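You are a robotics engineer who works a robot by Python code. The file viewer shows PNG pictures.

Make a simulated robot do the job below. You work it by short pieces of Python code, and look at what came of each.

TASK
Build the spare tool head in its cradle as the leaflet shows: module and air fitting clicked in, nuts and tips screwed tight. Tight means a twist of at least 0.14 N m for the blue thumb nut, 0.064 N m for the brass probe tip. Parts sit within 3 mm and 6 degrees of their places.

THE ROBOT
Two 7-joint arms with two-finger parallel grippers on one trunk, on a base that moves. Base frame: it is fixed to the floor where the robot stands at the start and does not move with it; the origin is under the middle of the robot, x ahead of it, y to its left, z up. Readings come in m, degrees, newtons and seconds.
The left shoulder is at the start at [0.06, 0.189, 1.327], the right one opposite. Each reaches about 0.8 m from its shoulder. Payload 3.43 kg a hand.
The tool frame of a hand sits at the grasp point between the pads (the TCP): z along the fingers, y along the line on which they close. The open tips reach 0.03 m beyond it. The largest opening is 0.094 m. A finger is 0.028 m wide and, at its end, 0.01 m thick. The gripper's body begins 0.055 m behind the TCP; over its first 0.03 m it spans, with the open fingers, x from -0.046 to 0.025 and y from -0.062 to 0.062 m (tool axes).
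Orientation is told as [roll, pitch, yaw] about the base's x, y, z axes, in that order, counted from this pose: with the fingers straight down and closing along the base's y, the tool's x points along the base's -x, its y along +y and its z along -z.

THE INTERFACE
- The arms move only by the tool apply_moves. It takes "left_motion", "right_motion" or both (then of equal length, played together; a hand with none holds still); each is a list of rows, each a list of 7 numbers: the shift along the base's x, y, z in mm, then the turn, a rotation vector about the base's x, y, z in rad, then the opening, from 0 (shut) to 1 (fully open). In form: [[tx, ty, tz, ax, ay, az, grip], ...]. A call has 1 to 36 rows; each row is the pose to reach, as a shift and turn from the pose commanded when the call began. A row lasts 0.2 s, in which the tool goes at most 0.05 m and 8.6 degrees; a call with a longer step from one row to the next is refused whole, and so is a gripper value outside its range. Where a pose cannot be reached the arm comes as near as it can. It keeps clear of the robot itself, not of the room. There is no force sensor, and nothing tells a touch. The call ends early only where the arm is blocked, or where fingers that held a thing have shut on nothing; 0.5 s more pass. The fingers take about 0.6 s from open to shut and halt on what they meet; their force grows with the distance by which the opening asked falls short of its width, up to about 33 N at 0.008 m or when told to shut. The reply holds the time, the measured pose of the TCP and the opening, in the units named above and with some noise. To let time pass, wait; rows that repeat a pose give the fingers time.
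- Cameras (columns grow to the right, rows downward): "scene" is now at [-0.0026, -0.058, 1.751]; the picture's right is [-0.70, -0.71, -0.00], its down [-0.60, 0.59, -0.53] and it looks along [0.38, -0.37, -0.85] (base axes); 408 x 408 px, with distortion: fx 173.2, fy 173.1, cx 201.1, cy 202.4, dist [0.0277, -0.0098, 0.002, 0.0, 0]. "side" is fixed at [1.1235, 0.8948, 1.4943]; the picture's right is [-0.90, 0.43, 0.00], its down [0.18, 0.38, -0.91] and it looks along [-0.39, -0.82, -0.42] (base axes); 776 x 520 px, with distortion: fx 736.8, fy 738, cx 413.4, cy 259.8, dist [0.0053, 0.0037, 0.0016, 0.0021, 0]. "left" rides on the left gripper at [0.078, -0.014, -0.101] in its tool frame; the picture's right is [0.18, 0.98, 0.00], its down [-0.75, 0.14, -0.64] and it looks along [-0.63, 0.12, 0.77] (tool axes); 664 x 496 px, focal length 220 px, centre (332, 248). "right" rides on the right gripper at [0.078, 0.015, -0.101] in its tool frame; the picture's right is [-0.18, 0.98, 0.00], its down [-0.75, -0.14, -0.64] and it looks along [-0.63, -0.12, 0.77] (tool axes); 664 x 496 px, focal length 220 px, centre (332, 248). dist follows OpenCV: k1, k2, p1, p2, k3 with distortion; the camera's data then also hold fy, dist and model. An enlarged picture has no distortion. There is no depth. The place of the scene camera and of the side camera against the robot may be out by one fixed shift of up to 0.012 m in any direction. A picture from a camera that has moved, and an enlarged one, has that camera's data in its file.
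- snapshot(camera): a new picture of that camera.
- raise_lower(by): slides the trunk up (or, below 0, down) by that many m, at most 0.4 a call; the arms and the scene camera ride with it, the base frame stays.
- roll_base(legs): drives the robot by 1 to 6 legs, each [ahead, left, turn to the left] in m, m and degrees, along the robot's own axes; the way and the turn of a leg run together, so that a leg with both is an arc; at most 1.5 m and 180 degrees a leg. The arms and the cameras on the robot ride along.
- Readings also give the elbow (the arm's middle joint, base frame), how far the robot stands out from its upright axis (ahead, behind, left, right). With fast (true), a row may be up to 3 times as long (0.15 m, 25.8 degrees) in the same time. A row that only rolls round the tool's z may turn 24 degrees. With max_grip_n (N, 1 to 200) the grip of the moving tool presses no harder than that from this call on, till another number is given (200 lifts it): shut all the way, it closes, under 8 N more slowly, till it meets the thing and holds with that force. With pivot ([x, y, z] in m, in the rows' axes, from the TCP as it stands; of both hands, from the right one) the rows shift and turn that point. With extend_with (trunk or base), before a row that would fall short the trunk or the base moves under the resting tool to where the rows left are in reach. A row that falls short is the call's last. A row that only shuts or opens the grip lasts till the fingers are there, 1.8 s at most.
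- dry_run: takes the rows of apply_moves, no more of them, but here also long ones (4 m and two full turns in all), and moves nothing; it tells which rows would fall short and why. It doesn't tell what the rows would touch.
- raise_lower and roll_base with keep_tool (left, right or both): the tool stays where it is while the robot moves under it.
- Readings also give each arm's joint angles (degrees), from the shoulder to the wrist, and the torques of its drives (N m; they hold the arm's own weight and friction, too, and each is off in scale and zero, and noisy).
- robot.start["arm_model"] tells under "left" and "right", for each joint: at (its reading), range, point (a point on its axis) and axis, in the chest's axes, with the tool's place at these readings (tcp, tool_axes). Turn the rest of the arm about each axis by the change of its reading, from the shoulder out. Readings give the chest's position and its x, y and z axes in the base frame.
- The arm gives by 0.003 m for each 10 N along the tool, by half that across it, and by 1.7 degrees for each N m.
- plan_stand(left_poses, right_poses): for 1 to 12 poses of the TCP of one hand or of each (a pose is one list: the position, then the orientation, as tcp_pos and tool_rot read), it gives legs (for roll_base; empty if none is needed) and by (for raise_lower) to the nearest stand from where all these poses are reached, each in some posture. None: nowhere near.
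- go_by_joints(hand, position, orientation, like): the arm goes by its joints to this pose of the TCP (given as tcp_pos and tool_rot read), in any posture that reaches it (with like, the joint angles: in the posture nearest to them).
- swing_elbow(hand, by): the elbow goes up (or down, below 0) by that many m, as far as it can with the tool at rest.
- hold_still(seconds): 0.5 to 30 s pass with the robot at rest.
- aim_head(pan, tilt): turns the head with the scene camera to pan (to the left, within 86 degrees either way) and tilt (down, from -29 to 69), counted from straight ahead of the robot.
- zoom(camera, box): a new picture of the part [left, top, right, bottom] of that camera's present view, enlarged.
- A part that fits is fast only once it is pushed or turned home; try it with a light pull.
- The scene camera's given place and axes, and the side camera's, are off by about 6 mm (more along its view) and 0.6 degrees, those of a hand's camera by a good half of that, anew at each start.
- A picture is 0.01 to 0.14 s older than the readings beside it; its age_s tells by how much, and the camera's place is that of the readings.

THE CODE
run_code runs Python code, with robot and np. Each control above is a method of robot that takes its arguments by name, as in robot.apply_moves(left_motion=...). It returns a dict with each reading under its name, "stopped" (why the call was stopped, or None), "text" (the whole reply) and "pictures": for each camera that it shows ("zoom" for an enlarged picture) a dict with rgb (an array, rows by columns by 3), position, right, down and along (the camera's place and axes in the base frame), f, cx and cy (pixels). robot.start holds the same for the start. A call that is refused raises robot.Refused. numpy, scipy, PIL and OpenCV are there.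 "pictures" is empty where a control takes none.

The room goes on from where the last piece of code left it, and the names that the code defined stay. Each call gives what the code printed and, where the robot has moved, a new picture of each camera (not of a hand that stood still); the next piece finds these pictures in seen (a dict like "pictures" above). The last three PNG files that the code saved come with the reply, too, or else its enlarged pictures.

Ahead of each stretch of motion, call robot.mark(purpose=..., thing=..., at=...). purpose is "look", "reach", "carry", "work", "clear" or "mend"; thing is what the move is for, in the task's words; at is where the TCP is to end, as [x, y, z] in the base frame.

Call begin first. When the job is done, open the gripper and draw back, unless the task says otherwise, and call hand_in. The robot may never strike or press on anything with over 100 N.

Request:
begin()

```text
The code runs in /workdir/runs/start0.
time_s: 0.0
left_tcp_pos: [0.4128, -0.0264, 1.1173]
left_tool_rot: [0.2, -0.1, 0.0]
left_grip_width: 0.094
left_joint angles: [-31.2, 34.7, 16.4, 96.0, 0.0, 32.9, 31.2]
left_joint torques: [-0.98, -14.71, -6.71, -5.77, -0.04, 0.14, 0.07]
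left_elbow: [0.2605, 0.0676, 1.5299]
right_tcp_pos: [0.0681, -0.548, 1.2567]
right_tool_rot: [0.1, 0.0, -0.1]
right_grip_width: 0.0938
right_joint angles: [88.8, 13.4, 9.4, 108.5, 0.0, 48.7, -88.8]
right_joint torques: [-0.26, -9.17, -11.66, -4.03, -0.05, -0.02, -0.02]
right_elbow: [0.0624, -0.3162, 1.6156]
trunk travel left (down, up): [-0.899, 0.091]
robot x, y, heading: [0.001, 0.0018, -0.1]
stands out: [0.467, 0.23, 0.277, 0.609]
chest position: [0.0008, -0.001, 1.327]
chest axes: [[1.0, 0.0, -0.0006], [0.0, 1.0, 0.0016], [0.0006, -0.0016, 1.0]]
head pan, tilt: [-44.4, 57.7]
at 0 s; pictures: scene, right, left, side
```

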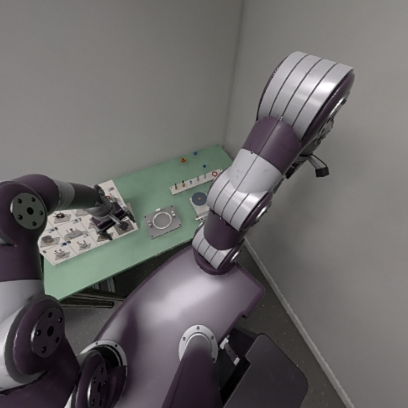

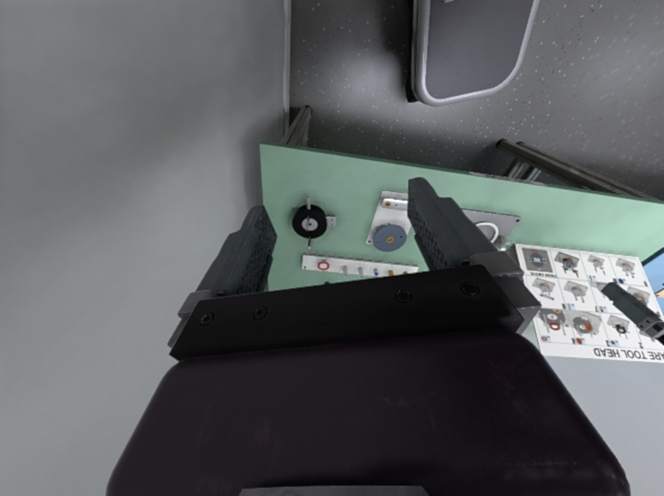

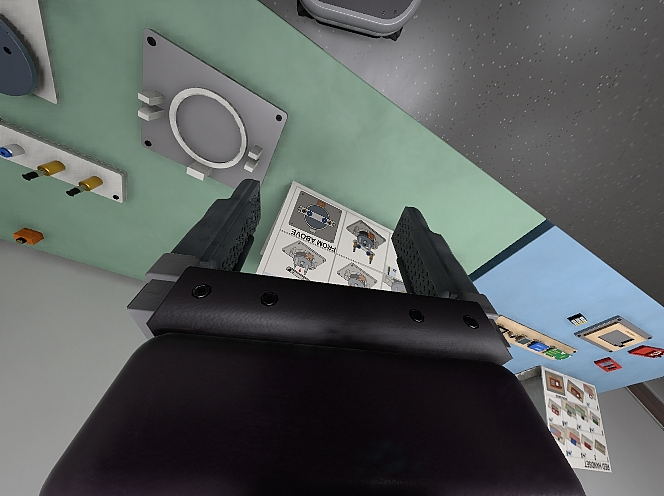

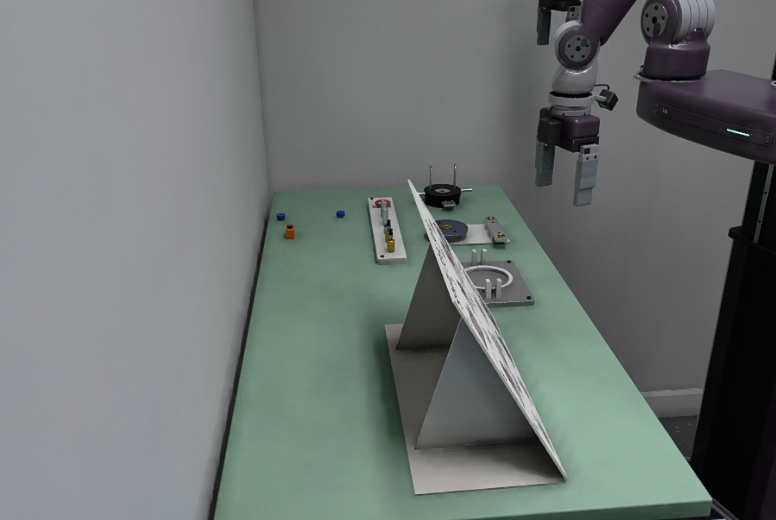

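```python
from PIL import Image
import cv2, json
print(robot.start.keys())
print(robot.start['arm_model'])
def save(p,name):
    Image.fromarray(p['rgb']).save(name)
def Z(cam,box,name=None):
    r=robot.zoom(camera=cam,box=box)
    p=r['pictures']['zoom']
    if name: save(p,name)
    return p
p=Z('scene',[35,175,145,285],'a.png'); print(p['rgb'].shape,{k:v for k,v in p.items() if k!='rgb'})
p=Z('right',[510,235,664,370],'b.png'); print(p['rgb'].shape)
p=Z('scene',[135,140,235,240],'c.png')
```

```text
dict_keys(['stopped', 'text', 'time_s', 'left_tcp_pos', 'left_tool_rot', 'left_grip_width', 'left_joint angles', 'left_joint torques', 'left_elbow', 'right_tcp_pos', 'right_tool_rot', 'right_grip_width', 'right_joint angles', 'right_joint torques', 'right_elbow', 'trunk travel left (down, up)', 'robot x, y, heading', 'stands out', 'chest position', 'chest axes', 'head pan, tilt', 'pictures', 'arm_model'])
{'left': {'at': [-31.22, 34.67, 16.42, 96.0, 0.05, 32.9, 31.18], 'range': [[-129.0, 129.0], [-18.0, 155.0], [-26.0, 95.0], [2.0, 147.0], [-164.0, 164.0], [-115.0, 55.0], [-172.0, 172.0]], 'point': [[0.0592, 0.1908, -0.0999], [0.0592, 0.191, 0.0001], [0.1363, 0.1444, 0.1308], [0.2605, 0.0692, 0.2038], [0.3257, 0.0296, 0.1501], [0.4113, -0.0225, -0.0042], [0.4113, -0.0226, -0.0742]], 'axis': [[-0.0006, 0.0016, 1.0], [0.5183, 0.8552, -0.0011], [0.5183, 0.8552, -0.0011], [0.5183, 0.8552, -0.0011], [-0.4652, 0.283, 0.8387], [0.5177, 0.8555, -0.0015], [-0.0006, 0.0022, 1.0]], 'slides': [False, False, False, False, False, False, False], 'tcp': [0.4114, -0.0229, -0.2092], 'tool_axes': [[-1.0, 0.0, -0.0006], [0.0, 1.0, -0.0022], [0.0006, -0.0022, -1.0]]}, 'right': {'at': [88.81, 13.4, 9.37, 108.47, -0.01, 48.72, -88.81], 'range': [[-129.0, 129.0], [-18.0, 155.0], [-26.0, 95.0],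 [2.0, 147.0], [-164.0, 164.0], [-115.0, 55.0], [-172.0, 172.0]], 'point': [[0.0592, -0.1869, -0.0993], [0.0592, -0.1867, 0.0007], [0.0598, -0.2232, 0.1552], [0.0617, -0.3164, 0.2884], [0.0636, -0.4044, 0.2575], [0.0665, -0.5428, 0.1365], [0.0666, -0.543, 0.0665]], 'axis': [[0.0006, -0.0016, -1.0], [0.9998, 0.0208, 0.0006], [0.9998, 0.0208, 0.0006], [0.9998, 0.0208, 0.0006], [0.0161, -0.7529, -0.658], [0.9998, 0.0209, 0.0005], [0.0005, -0.0023, -1.0]], 'slides': [False, False, False, False, False, False, False], 'tcp': [0.0666, -0.5433, -0.0685], 'tool_axes': [[-1.0, -0.0001, -0.0005], [-0.0001, 1.0, -0.0023], [0.0005, -0.0023, -1.0]]}}
(408, 408, 3) {'position': array([-0.0026, -0.058 ,  1.751 ]), 'right': array([-6.996e-01, -7.146e-01, -7.000e-04]), 'down': array([-0.604 ,  0.5919, -0.5336]), 'along': array([ 0.3817, -0.3729, -0.8457]), 'f': 647.4, 'cx': 613.1, 'cy': 102.3, 'age_s': 0.044}
(496, 664, 3)
at 0 s; pictures: a.png, b.png, c.png
```

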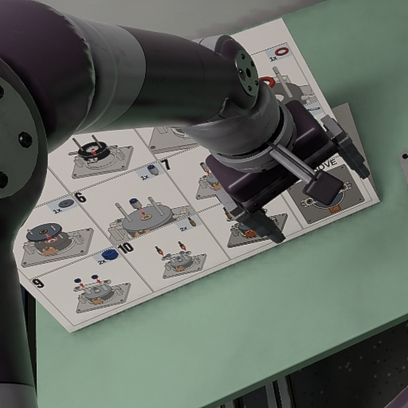

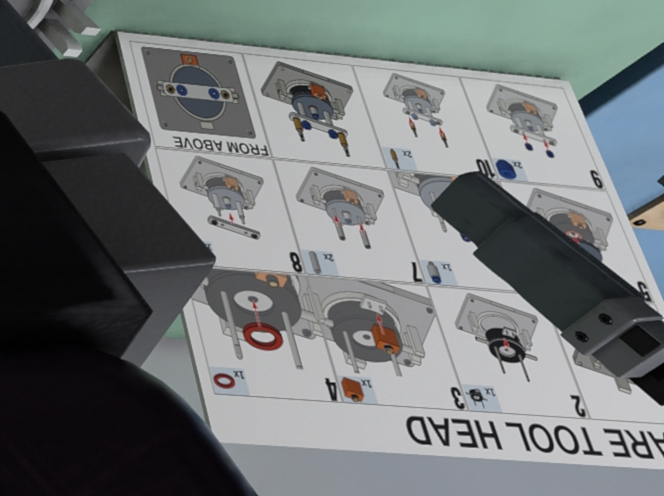

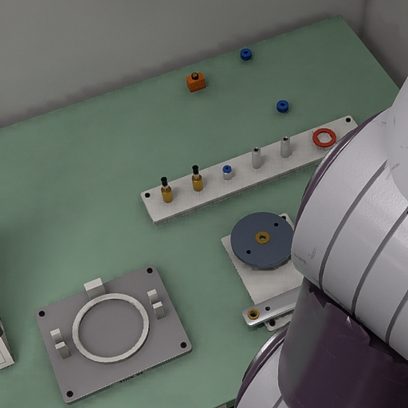

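```python
def rot180(p,name,s=1.5):
    im=Image.fromarray(p['rgb']).rotate(180); im=im.resize((int(im.width*s),int(im.height*s)),Image.LANCZOS); im.save(name)
p=Z('right',[575,298,650,354]); rot180(p,'a.png')
p=Z('right',[525,295,600,351]); rot180(p,'b.png')
p=Z('right',[515,240,590,296]); rot180(p,'c.png')
```

```text
at 0 s; pictures: a.png, b.png, c.png
```

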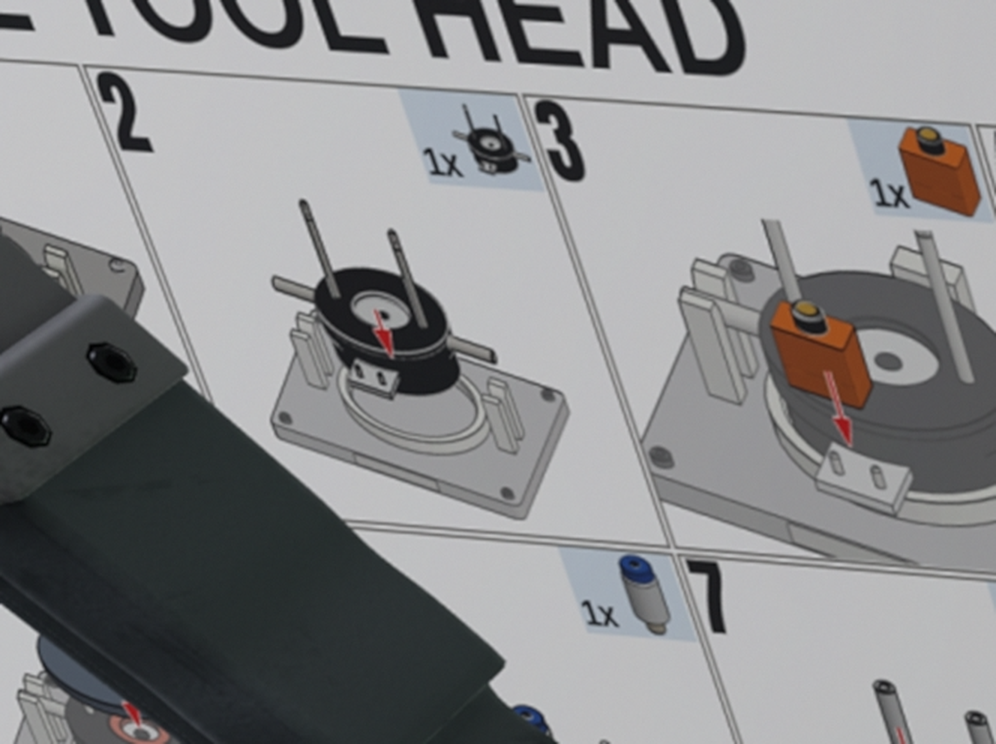

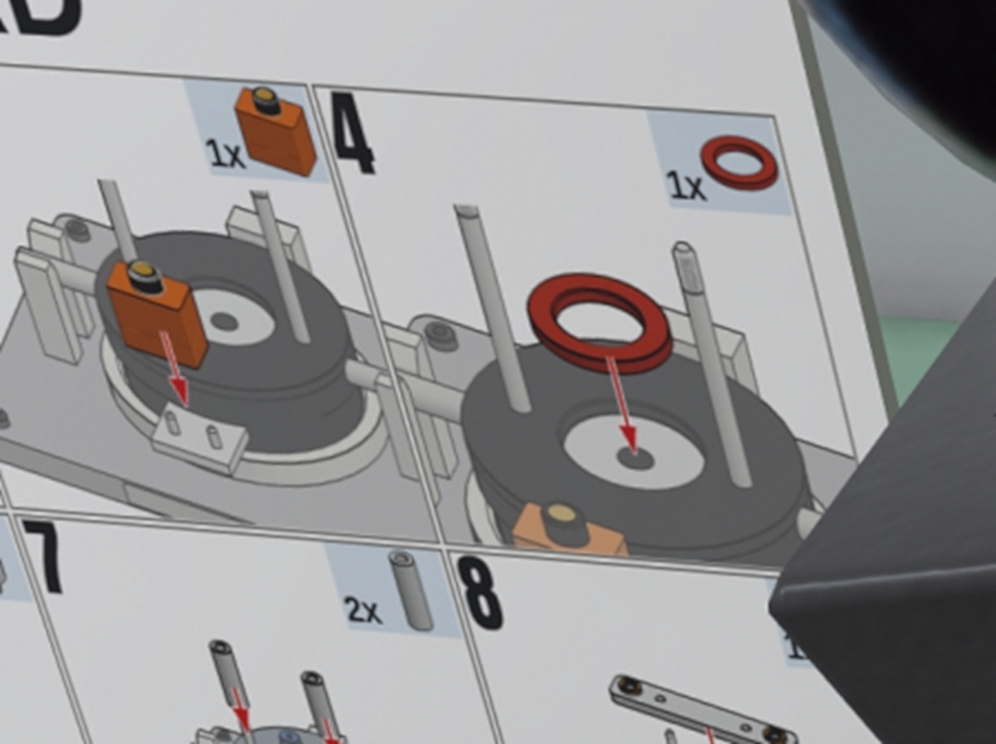

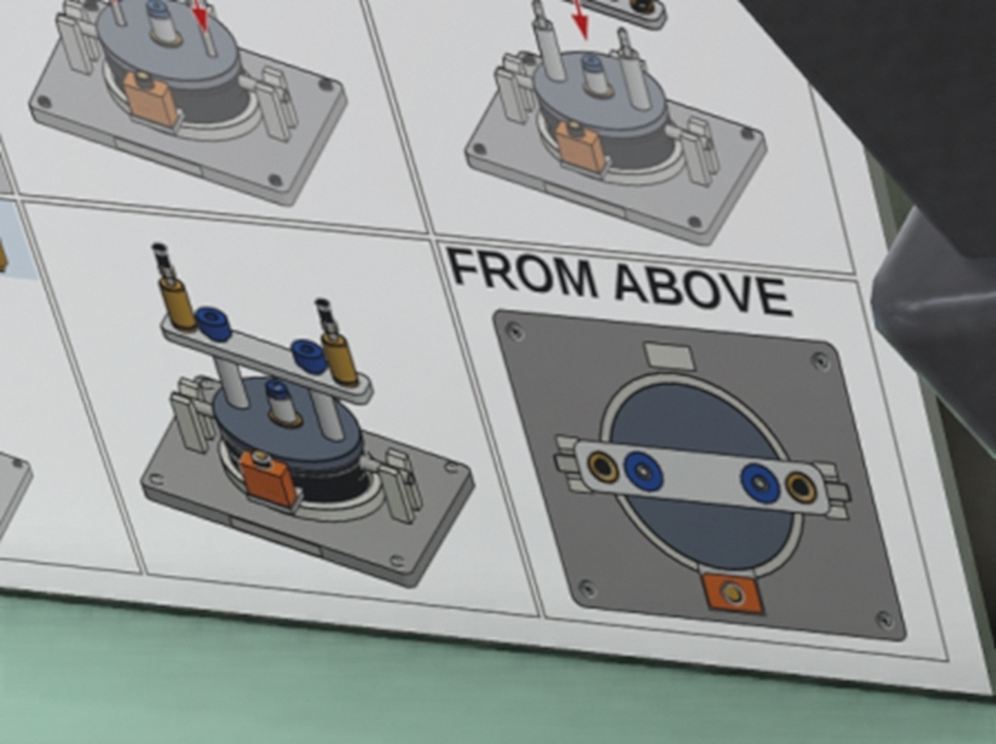

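```python
p=Z('right',[575,245,650,301]); rot180(p,'a.png')
def up(p,name,s=2):
    im=Image.fromarray(p['rgb']); im=im.resize((int(im.width*s),int(im.height*s)),Image.LANCZOS); im.save(name)
p=Z('scene',[38,200,98,260]); up(p,'b.png')
p=Z('left',[280,180,400,290]); rot180(p,'c.png')
```

```text
at 0 s; pictures: a.png, b.png, c.png
```

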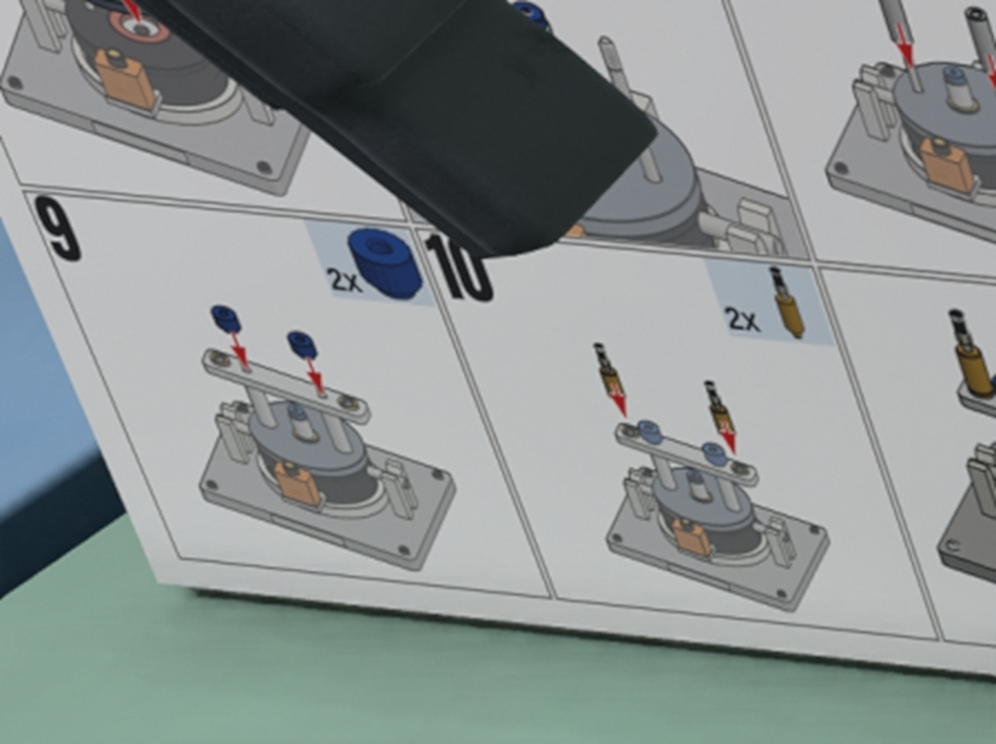

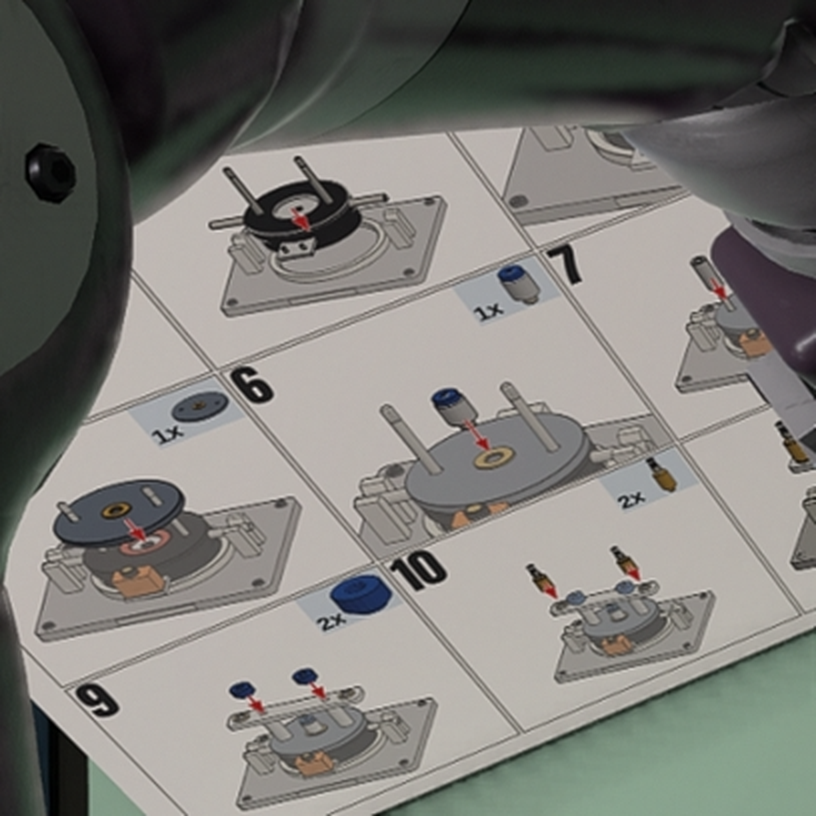

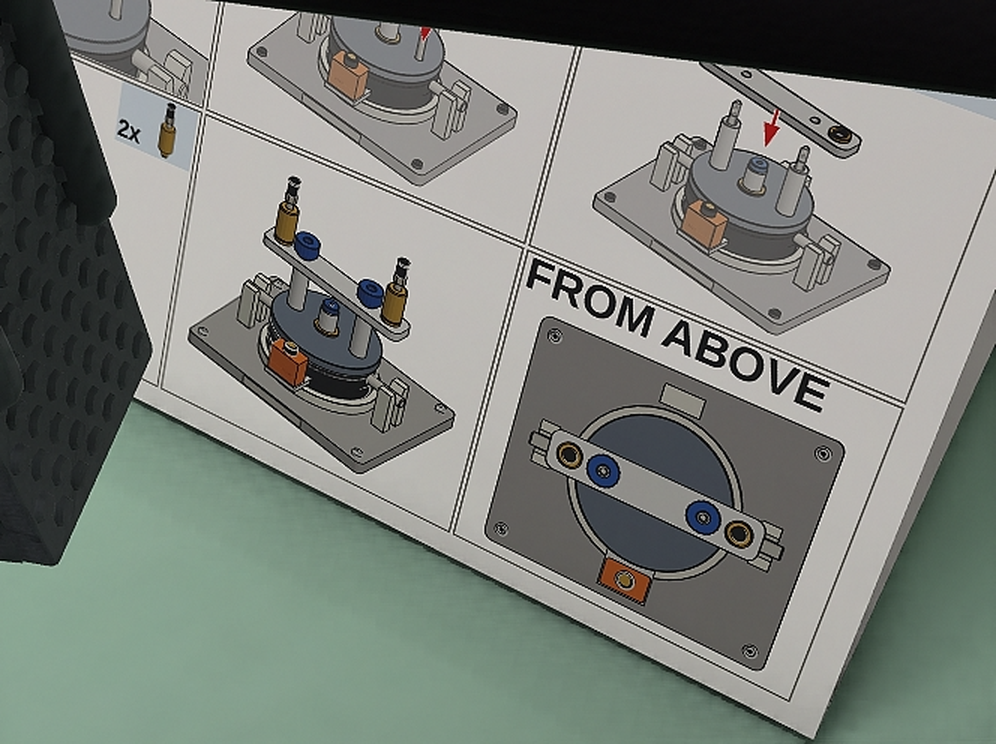

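```python
p=Z('side',[400,155,530,255]); up(p,'a.png',1.4)
p=Z('side',[265,180,415,280]); up(p,'b.png',1.4)
p=Z('side',[440,235,550,315]); up(p,'c.png',1.4)
```

```text
at 0 s; pictures: a.png, b.png, c.png
```

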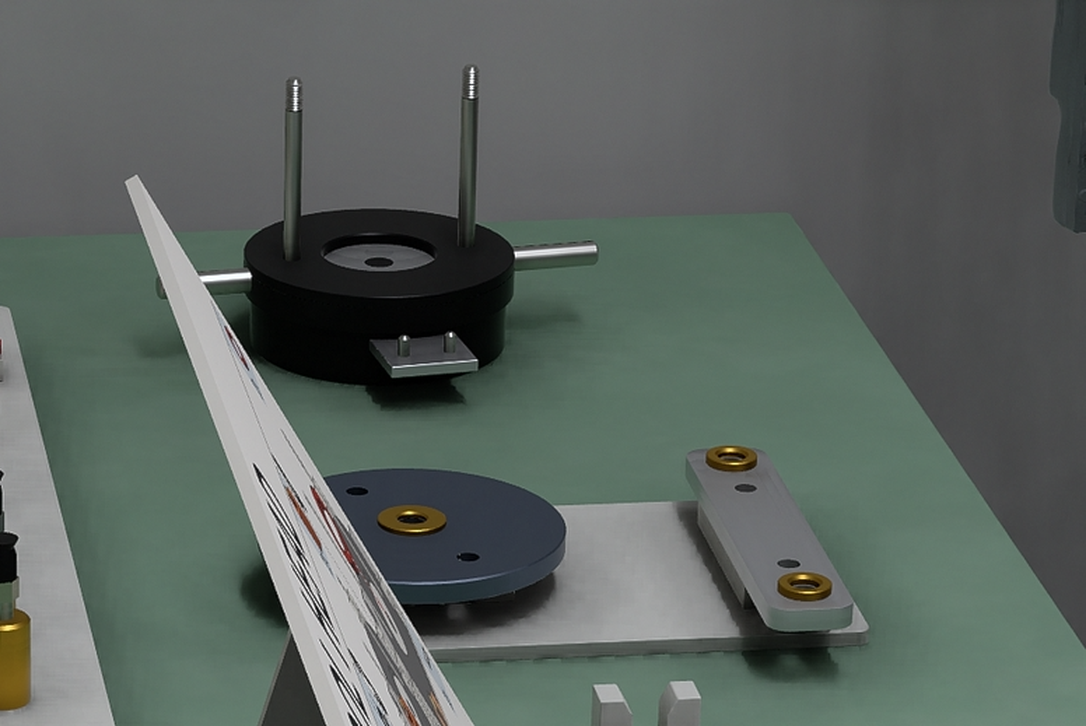

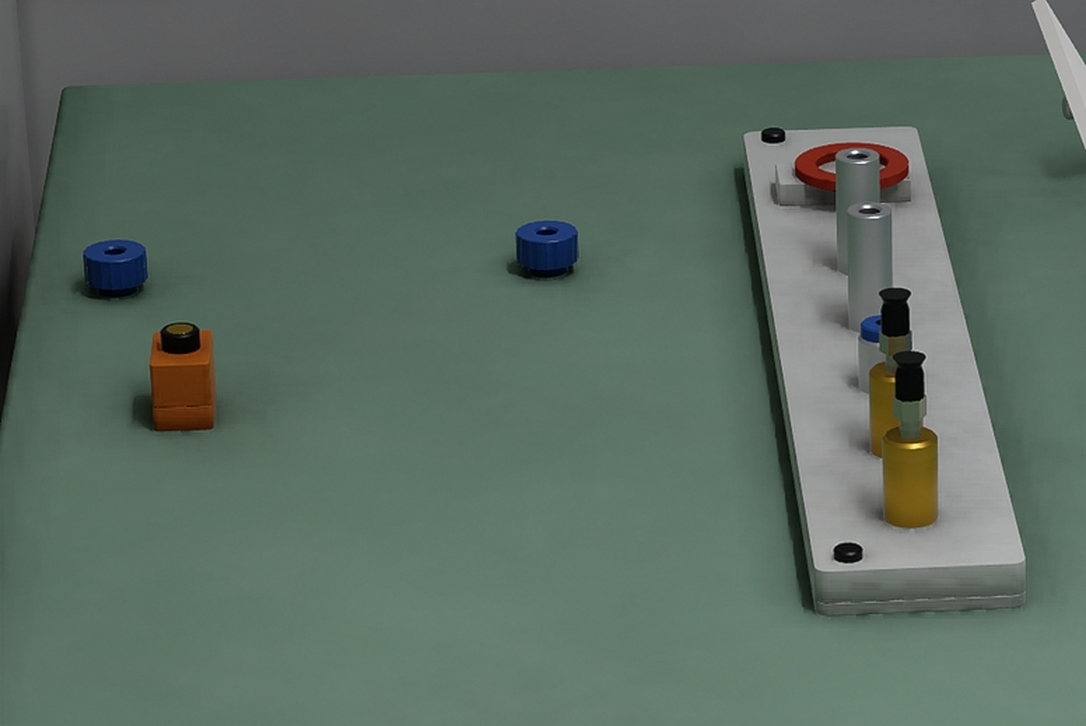

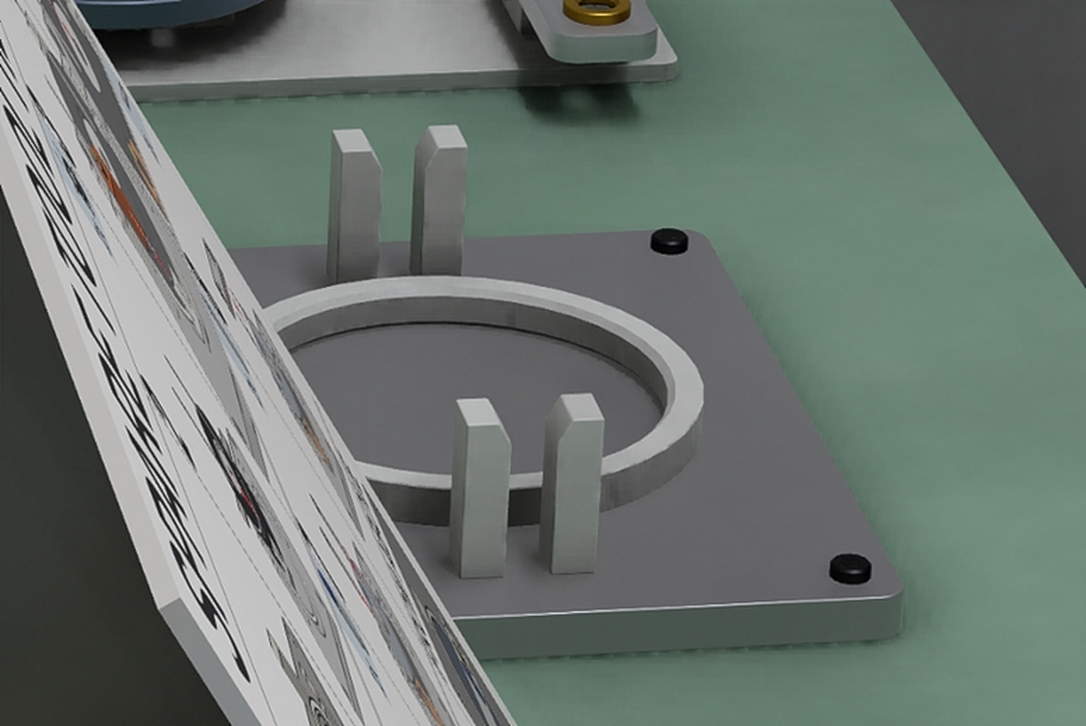

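```python
p=Z('right',[270,185,370,260]); up(p,'a.png',1.5)
p=Z('right',[350,180,450,255]); up(p,'b.png',1.5)
p=Z('right',[295,225,425,305]); up(p,'c.png',1.5)
```

```text
at 0 s; pictures: a.png, b.png, c.png
```

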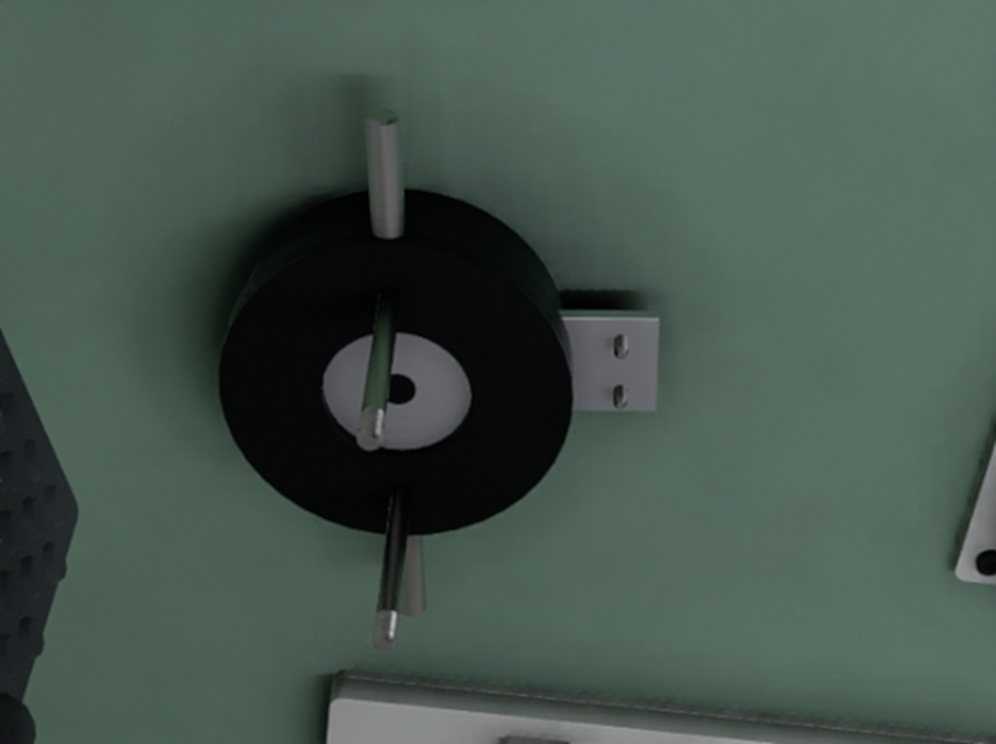

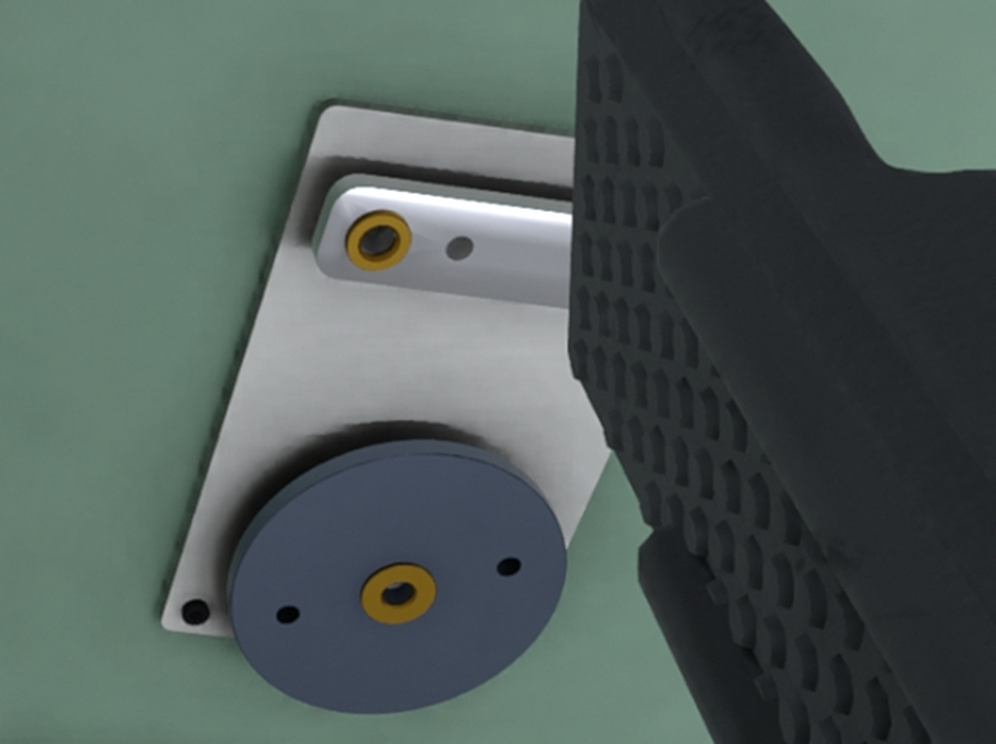

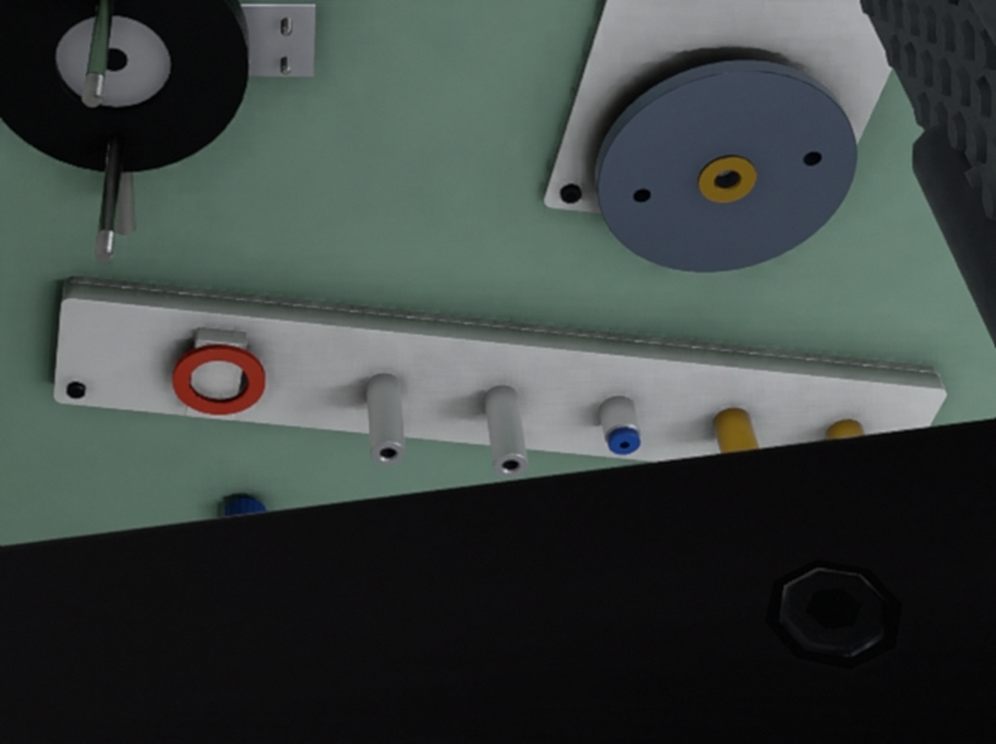

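```python
from scipy.spatial.transform import Rotation as Rot
from scipy.optimize import least_squares
from PIL import ImageDraw
import pickle
np.set_printoptions(precision=4,suppress=True,linewidth=160)
P={}
LAST=dict(robot.start)
def Z(cam,box,key=None):
    r=robot.zoom(camera=cam,box=[float(b) for b in box])
    p=r['pictures']['zoom']; p['cam']=cam; p['box']=box
    p['read']={k:v for k,v in r.items() if k not in('pictures','text')}
    if key: P[key]=p
    return p
def ray(p,u,v):
    d=np.array(p['along'])+(u-p['cx'])/p['f']*np.array(p['right'])+(v-p['cy'])/p.get('fy',p['f'])*np.array(p['down'])
    return np.array(p['position']),d/np.linalg.norm(d)
def proj(p,X):
    d=np.array(X)-np.array(p['position'])
    z=d@np.array(p['along'])
    return np.stack([p['cx']+p['f']*(d@np.array(p['right']))/z,p['cy']+p.get('fy',p['f'])*(d@np.array(p['down']))/z],-1)
def onz(p,u,v,z):
    o,d=ray(p,u,v); return o+d*(z-o[2])/d[2]
def tri(obs):
    A=np.zeros((3,3));b=np.zeros(3);R=[]
    for p,u,v in obs:
        o,d=ray(p,u,v);M=np.eye(3)-np.outer(d,d);A+=M;b+=M@o;R.append((o,M))
    X=np.linalg.solve(A,b)
    return X,[round(float(np.linalg.norm(M@(X-o)))*1000,2) for o,M in R]
def show(p,name,s=1):
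    im=Image.fromarray(p['rgb'])
    if s!=1: im=im.resize((int(im.width*s),int(im.height*s)),Image.LANCZOS)
    im.save(name)
r=robot.zoom(camera='left',box=[100,20,320,200]); print(r.keys(), r['text'])
show(Z('left',[100,20,320,200],'L0'),'a.png')
show(Z('left',[0,90,180,260],'L1'),'b.png')
show(Z('scene',[135,140,235,240],'S0'),'c.png',2)
for k in P: print({a:b for a,b in P[k].items() if a not in('rgb',)})
```

```text
dict_keys(['stopped', 'text', '2.75 times; it has an f, cx and cy of its own', 'pictures']) 2.75 times; it has an f, cx and cy of its own
{'position': array([ 0.3359, -0.0411,  1.2154]), 'right': array([-0.1856,  0.9826,  0.0018]), 'down': array([0.7539, 0.1412, 0.6416]), 'along': array([ 0.6303,  0.1204, -0.7671]), 'f': 606.1, 'cx': 668.2, 'cy': 628.3, 'age_s': 0.014, 'cam': 'left', 'box': [100, 20, 320, 200], 'read': {'stopped': None, '2.75 times; it has an f, cx and cy of its own': ''}}
{'position': array([ 0.3359, -0.0411,  1.2154]), 'right': array([-0.1856,  0.9826,  0.0018]), 'down': array([0.7539, 0.1412, 0.6416]), 'along': array([ 0.6303,  0.1204, -0.7671]), 'f': 641.8, 'cx': 968.7, 'cy': 461.0, 'age_s': 0.014, 'cam': 'left', 'box': [0, 90, 180, 260], 'read': {'stopped': None, '2.92 times; it has an f, cx and cy of its own': ''}}
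{'position': array([-0.0026, -0.058 ,  1.751 ]), 'right': array([-0.6996, -0.7146, -0.0007]), 'down': array([-0.604 ,  0.5919, -0.5336]), 'along': array([ 0.3817, -0.3729, -0.8457]), 'f': 707.6, 'cx': 269.2, 'cy': 254.7, 'age_s': 0.044, 'cam': 'scene', 'box': [135, 140, 235, 240], 'read': {'stopped': None, '4.09 times; it has an f, cx and cy of its own': ''}}
at 0 s; pictures: a.png, b.png, c.png
```

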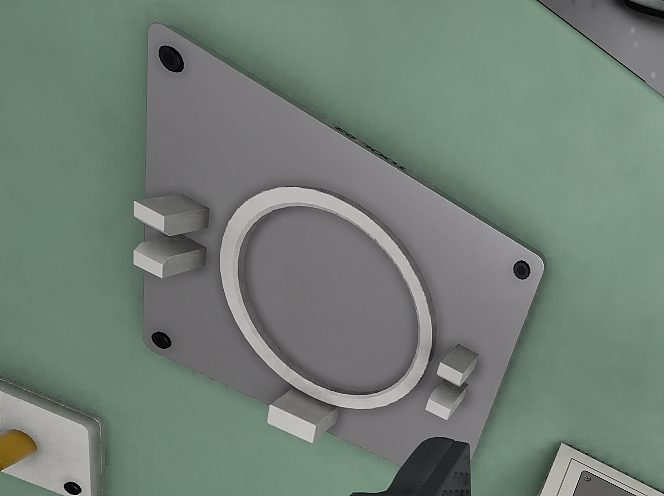

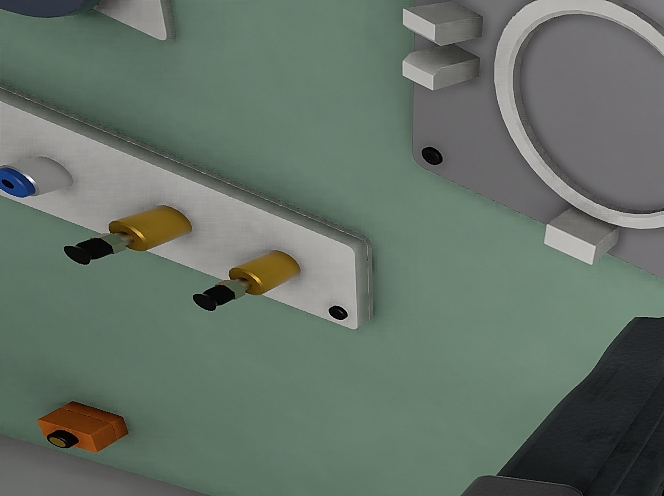

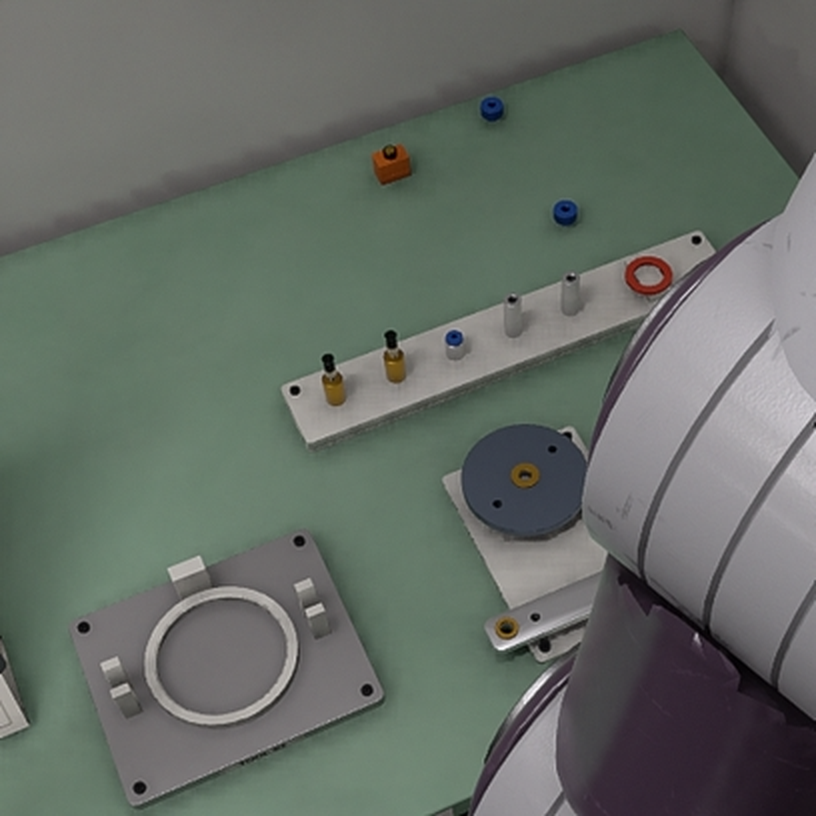

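```python
Z('side',[400,155,530,255],'D0');Z('side',[265,180,415,280],'D1');Z('side',[440,235,550,315],'D2')
Z('right',[270,185,370,260],'R0');Z('right',[350,180,450,255],'R1');Z('right',[295,225,425,305],'R2')
def o(k,u,v,s=1): return (P[k],(u+.5)/s-.5,(v+.5)/s-.5)
pts={
'cr_nr':[o('L0',171,57),o('S0',367,689,2),o('D2',669,237,1.4)],
'cr_nl':[o('L0',522,270),o('S0',139,787,2),o('D2',850,563,1.4)],
'cr_fr':[o('L0',161,340),o('S0',299,540,2)],
'rack_l':[o('L1',338,313),o('S0',294,389,2),o('D1',848,549,1.4)],
'rack_r':[o('R2',75,390,1.5),o('S0',696,239,2),o('D1',773,133,1.4)],
'mod':[o('L1',58,441),o('S0',390,149,2),o('D1',180,329,1.4)],
'nutA':[o('S0',566,209,2),o('D1',547,231,1.4)],
'nutB':[o('S0',492,105,2),o('D1',115,250,1.4)],
'disc':[o('S0',525,474,2),o('D0',412,518,1.4),o('R1',398,594,1.5)],
'sp1':[o('S0',513,298,2),o('D1',869,210,1.4),o('R2',510,465,1.5)],
'sp2':[o('S0',571,277,2),o('D1',858,156,1.4),o('R2',387,453,1.5)],
'fit':[o('S0',454,337,2),o('L1',8,184),o('R2',624,444,1.5)],
'tip1':[o('S0',328,358,2),o('L1',204,302),o('D1',909,357,1.4)],
'tip2':[o('S0',391,335,2),o('L1',77,255),o('D1',895,293,1.4)],
'ring':[o('S0',648,274,2),o('D1',851,163,1.4),o('R2',219,380,1.5)],
'body':[o('R0',399,389,1.5),o('D0',378,262,1.4)],
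'studN':[o('R0',369,441,1.5),o('D0',471,67,1.4)],
'studF':[o('R0',384,642,1.5),o('D0',294,79,1.4)],
'barR':[o('R1',378,241,1.5),o('D0',731,457,1.4)],
'barL':[o('S0',507,627,2),o('D0',805,583,1.4)],
}
X={}
for k,v in pts.items():
    X[k],e=tri(v); print(k,X[k],e)
```

```text
cr_nr [ 0.3624 -0.2539  0.8696] [10.06, 12.68, 3.13]
cr_nl [ 0.4137 -0.1042  0.8698] [8.89, 11.24, 3.51]
cr_fr [ 0.4867 -0.2991  0.8671] [12.33, 12.33]
rack_l [ 0.5895 -0.3803  0.8721] [12.23, 14.46, 2.59]
rack_r [ 0.4741 -0.7141  0.8697] [17.4, 19.01, 2.72]
mod [ 0.7209 -0.5965  0.8838] [13.27, 16.4, 3.96]
nutA [ 0.5805 -0.6604  0.8774] [9.33, 9.33]
nutB [ 0.7137 -0.7013  0.879 ] [9.35, 9.35]
disc [ 0.4024 -0.4476  0.8793] [17.26, 1.6, 16.07]
sp1 [ 0.5122 -0.5408  0.9062] [18.06, 2.26, 17.07]
sp2 [ 0.4959 -0.588   0.9061] [18.12, 2.56, 16.78]
fit [ 0.5288 -0.494   0.8824] [19.71, 6.54, 13.81]
tip1 [ 0.5619 -0.399   0.9193] [14.1, 11.69, 2.83]
tip2 [ 0.5456 -0.4462  0.9193] [14.3, 11.84, 2.93]
ring [ 0.471  -0.652   0.8785] [18.66, 2.41, 17.46]
body [ 0.2995 -0.6523  0.8779] [6.58, 6.58]
studN [ 0.2689 -0.6461  0.9455] [6.06, 6.06]
studF [ 0.3298 -0.6585  0.9451] [6.76, 6.76]
barR [ 0.279  -0.4503  0.8753] [6.14, 6.14]
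barL [ 0.3285 -0.3507  0.8861] [8.24, 8.24]
at 0 s; pictures: 024_zoom.png, 025_zoom.png, 026_zoom.png
```

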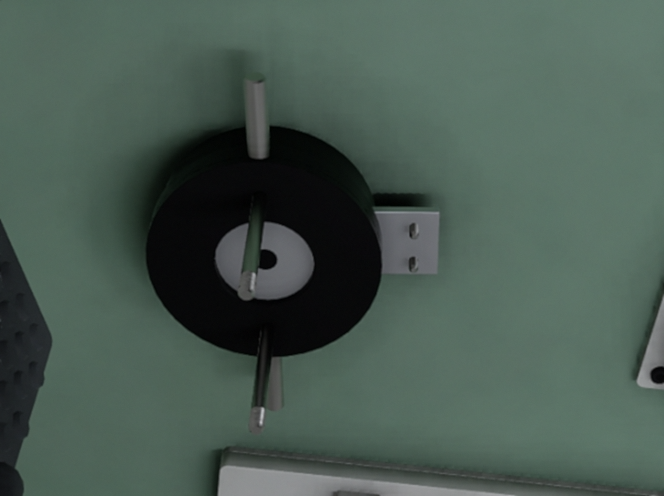

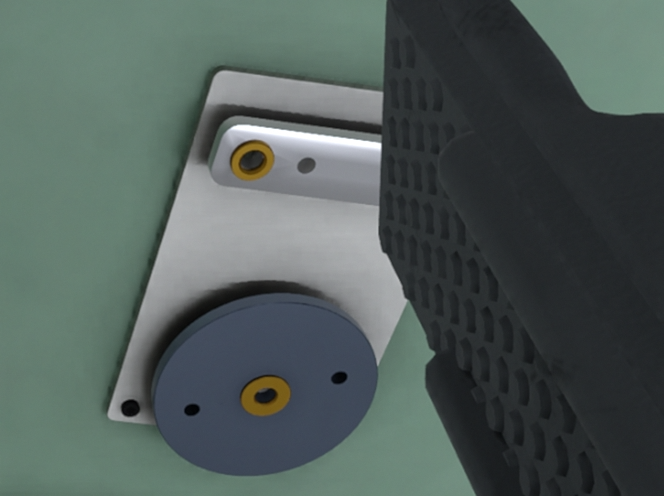

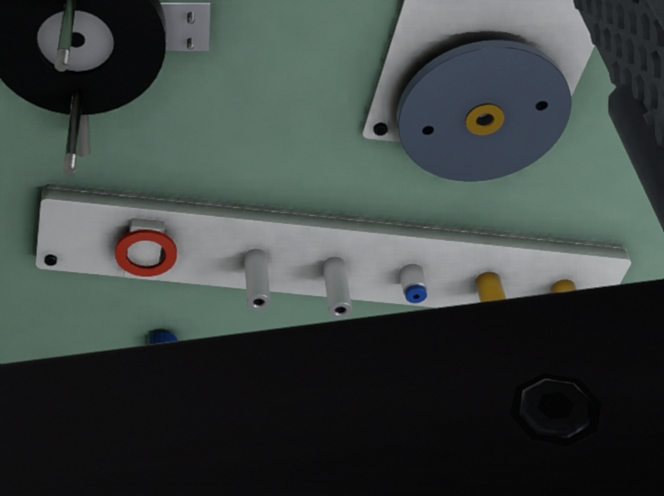

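```python
def camR(p):
    M=np.stack([p['right'],p['down'],p['along']],1); U,S,Vt=np.linalg.svd(M); return U@Vt
CAL={c:np.zeros(6) for c in('scene','side','left','right')}
def corr(p,cal=None):
    c=(cal or CAL)[p['cam']]; R=camR(p); R2=R@Rot.from_rotvec(c[3:]).as_matrix()
    q=dict(p); q['position']=p['position']+R@c[:3]; q['right'],q['down'],q['along']=R2.T; return q
def ba0(pts):
    names=list(pts); cams=list(CAL)
    x0=np.r_[np.zeros(24),np.concatenate([tri(pts[n])[0] for n in names])]
    def res(x):
        cal={c:x[6*i:6*i+6] for i,c in enumerate(cams)}; r=[]
        cache={}
        for j,n in enumerate(names):
            for p,u,v in pts[n]:
                if id(p) not in cache: cache[id(p)]=corr(p,cal)
                r+=list((proj(cache[id(p)],x[24+3*j:27+3*j])-[u,v])/0.8)
        for c in cams:
            s=(0.009,0.0105) if c in('scene','side') else (0.0035,0.006)
            r+=list(cal[c][:3]/s[0])+list(cal[c][3:]/s[1])
        return np.array(r)
    s=least_squares(res,x0,loss='soft_l1',f_scale=3)
    return {c:s.x[6*i:6*i+6] for i,c in enumerate(cams)},{n:s.x[24+3*j:27+3*j] for j,n in enumerate(names)},s
CAL,X,s=ba0(pts)
print(np.std(s.fun))
for c in CAL: print(c,CAL[c][:3]*1000,np.degrees(CAL[c][3:]))
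d=X['rack_l']-X['rack_r']; TH=np.arctan2(d[1],d[0])-np.pi/2; print(np.degrees(TH))
def toT(x): 
    return Rot.from_rotvec([0,0,-TH]).apply(x)
def frT(x): 
    return Rot.from_rotvec([0,0,TH]).apply(x)
for n in X: print(n,X[n],toT(X[n]))
for c in ('right','left','scene','side'):
    p=robot.start['pictures'][c]; p['cam']=c; P['start_'+c]=p
q=corr(P['start_right'])
for uv,z in (((260,144),.855),((660,201),.855),((291,100),0),((291,10),0),((420,102),0.2),((520,70),0.2),((497,143),0),((305,106),0)): print(uv,toT(onz(q,*uv,z)))
show(Z('right',[260,0,664,230]),'a.png',1.5)
show(Z('scene',[30,230,170,370]),'b.png',2)
show(Z('side',[500,0,776,520]),'c.png',1.5)
```

```text
0.3271513232530363
scene [ 5.1188 10.7319  3.8487] [-0.7605  0.1682  0.3123]
side [2.5632 6.5863 0.5233] [-0.044  0.063 -0.353]
left [ 0.4218  0.6329 -0.5534] [0.0312 0.1111 0.0139]
right [-0.766   2.1101 -0.065 ] [-0.3653 -0.1389  0.1906]
-18.97374782883199
cr_nr [ 0.3548 -0.2537  0.8581] [ 0.418  -0.1245  0.8581]
cr_nl [ 0.407  -0.1021  0.8587] [0.4181 0.0357 0.8587]
cr_fr [ 0.4781 -0.2961  0.8581] [ 0.5484 -0.1246  0.8581]
rack_l [ 0.5829 -0.3789  0.8617] [ 0.6744 -0.1688  0.8617]
rack_r [ 0.4678 -0.7136  0.8603] [ 0.6744 -0.5227  0.8603]
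mod [ 0.714  -0.5948  0.8723] [ 0.8685 -0.3303  0.8723]
nutA [ 0.5693 -0.663   0.8578] [ 0.7539 -0.4418  0.8578]
nutB [ 0.7036 -0.7052  0.8578] [ 0.8946 -0.4381  0.8578]
disc [ 0.397  -0.4458  0.8713] [ 0.5204 -0.2925  0.8713]
sp1 [ 0.5065 -0.5397  0.8978] [ 0.6544 -0.3457  0.8978]
sp2 [ 0.49   -0.5871  0.8975] [ 0.6542 -0.3959  0.8975]
fit [ 0.5227 -0.4922  0.8799] [ 0.6543 -0.2955  0.8799]
tip1 [ 0.5552 -0.3979  0.9093] [ 0.6545 -0.1958  0.9093]
tip2 [ 0.5389 -0.445   0.9092] [ 0.6544 -0.2456  0.9092]
ring [ 0.4649 -0.6513  0.8696] [ 0.6515 -0.4648  0.8696]
body [ 0.3016 -0.6522  0.8742] [ 0.4973 -0.5188  0.8742]
studN [ 0.2709 -0.6462  0.9419] [ 0.4663 -0.523   0.9419]
studF [ 0.3318 -0.6587  0.9417] [ 0.5279 -0.5151  0.9417]
barR [ 0.2821 -0.4484  0.8717] [ 0.4126 -0.3323  0.8717]
barL [ 0.3161 -0.349   0.8725] [ 0.4124 -0.2273  0.8725]
(260, 144) [ 0.32   -0.6409  0.855 ]
(660, 201) [0.3145 0.3551 0.855 ]
(291, 100) [ 0.3438 -0.6946  0.    ]
(291, 10) [ 0.0245 -0.7018  0.    ]
(420, 102) [ 0.2443 -0.1031  0.2   ]
(520, 70) [0.0815 0.2586 0.2   ]
(497, 143) [0.384 0.485 0.   ]
(305, 106) [ 0.3598 -0.6216  0.    ]
at 0 s; pictures: a.png, b.png, c.png
```

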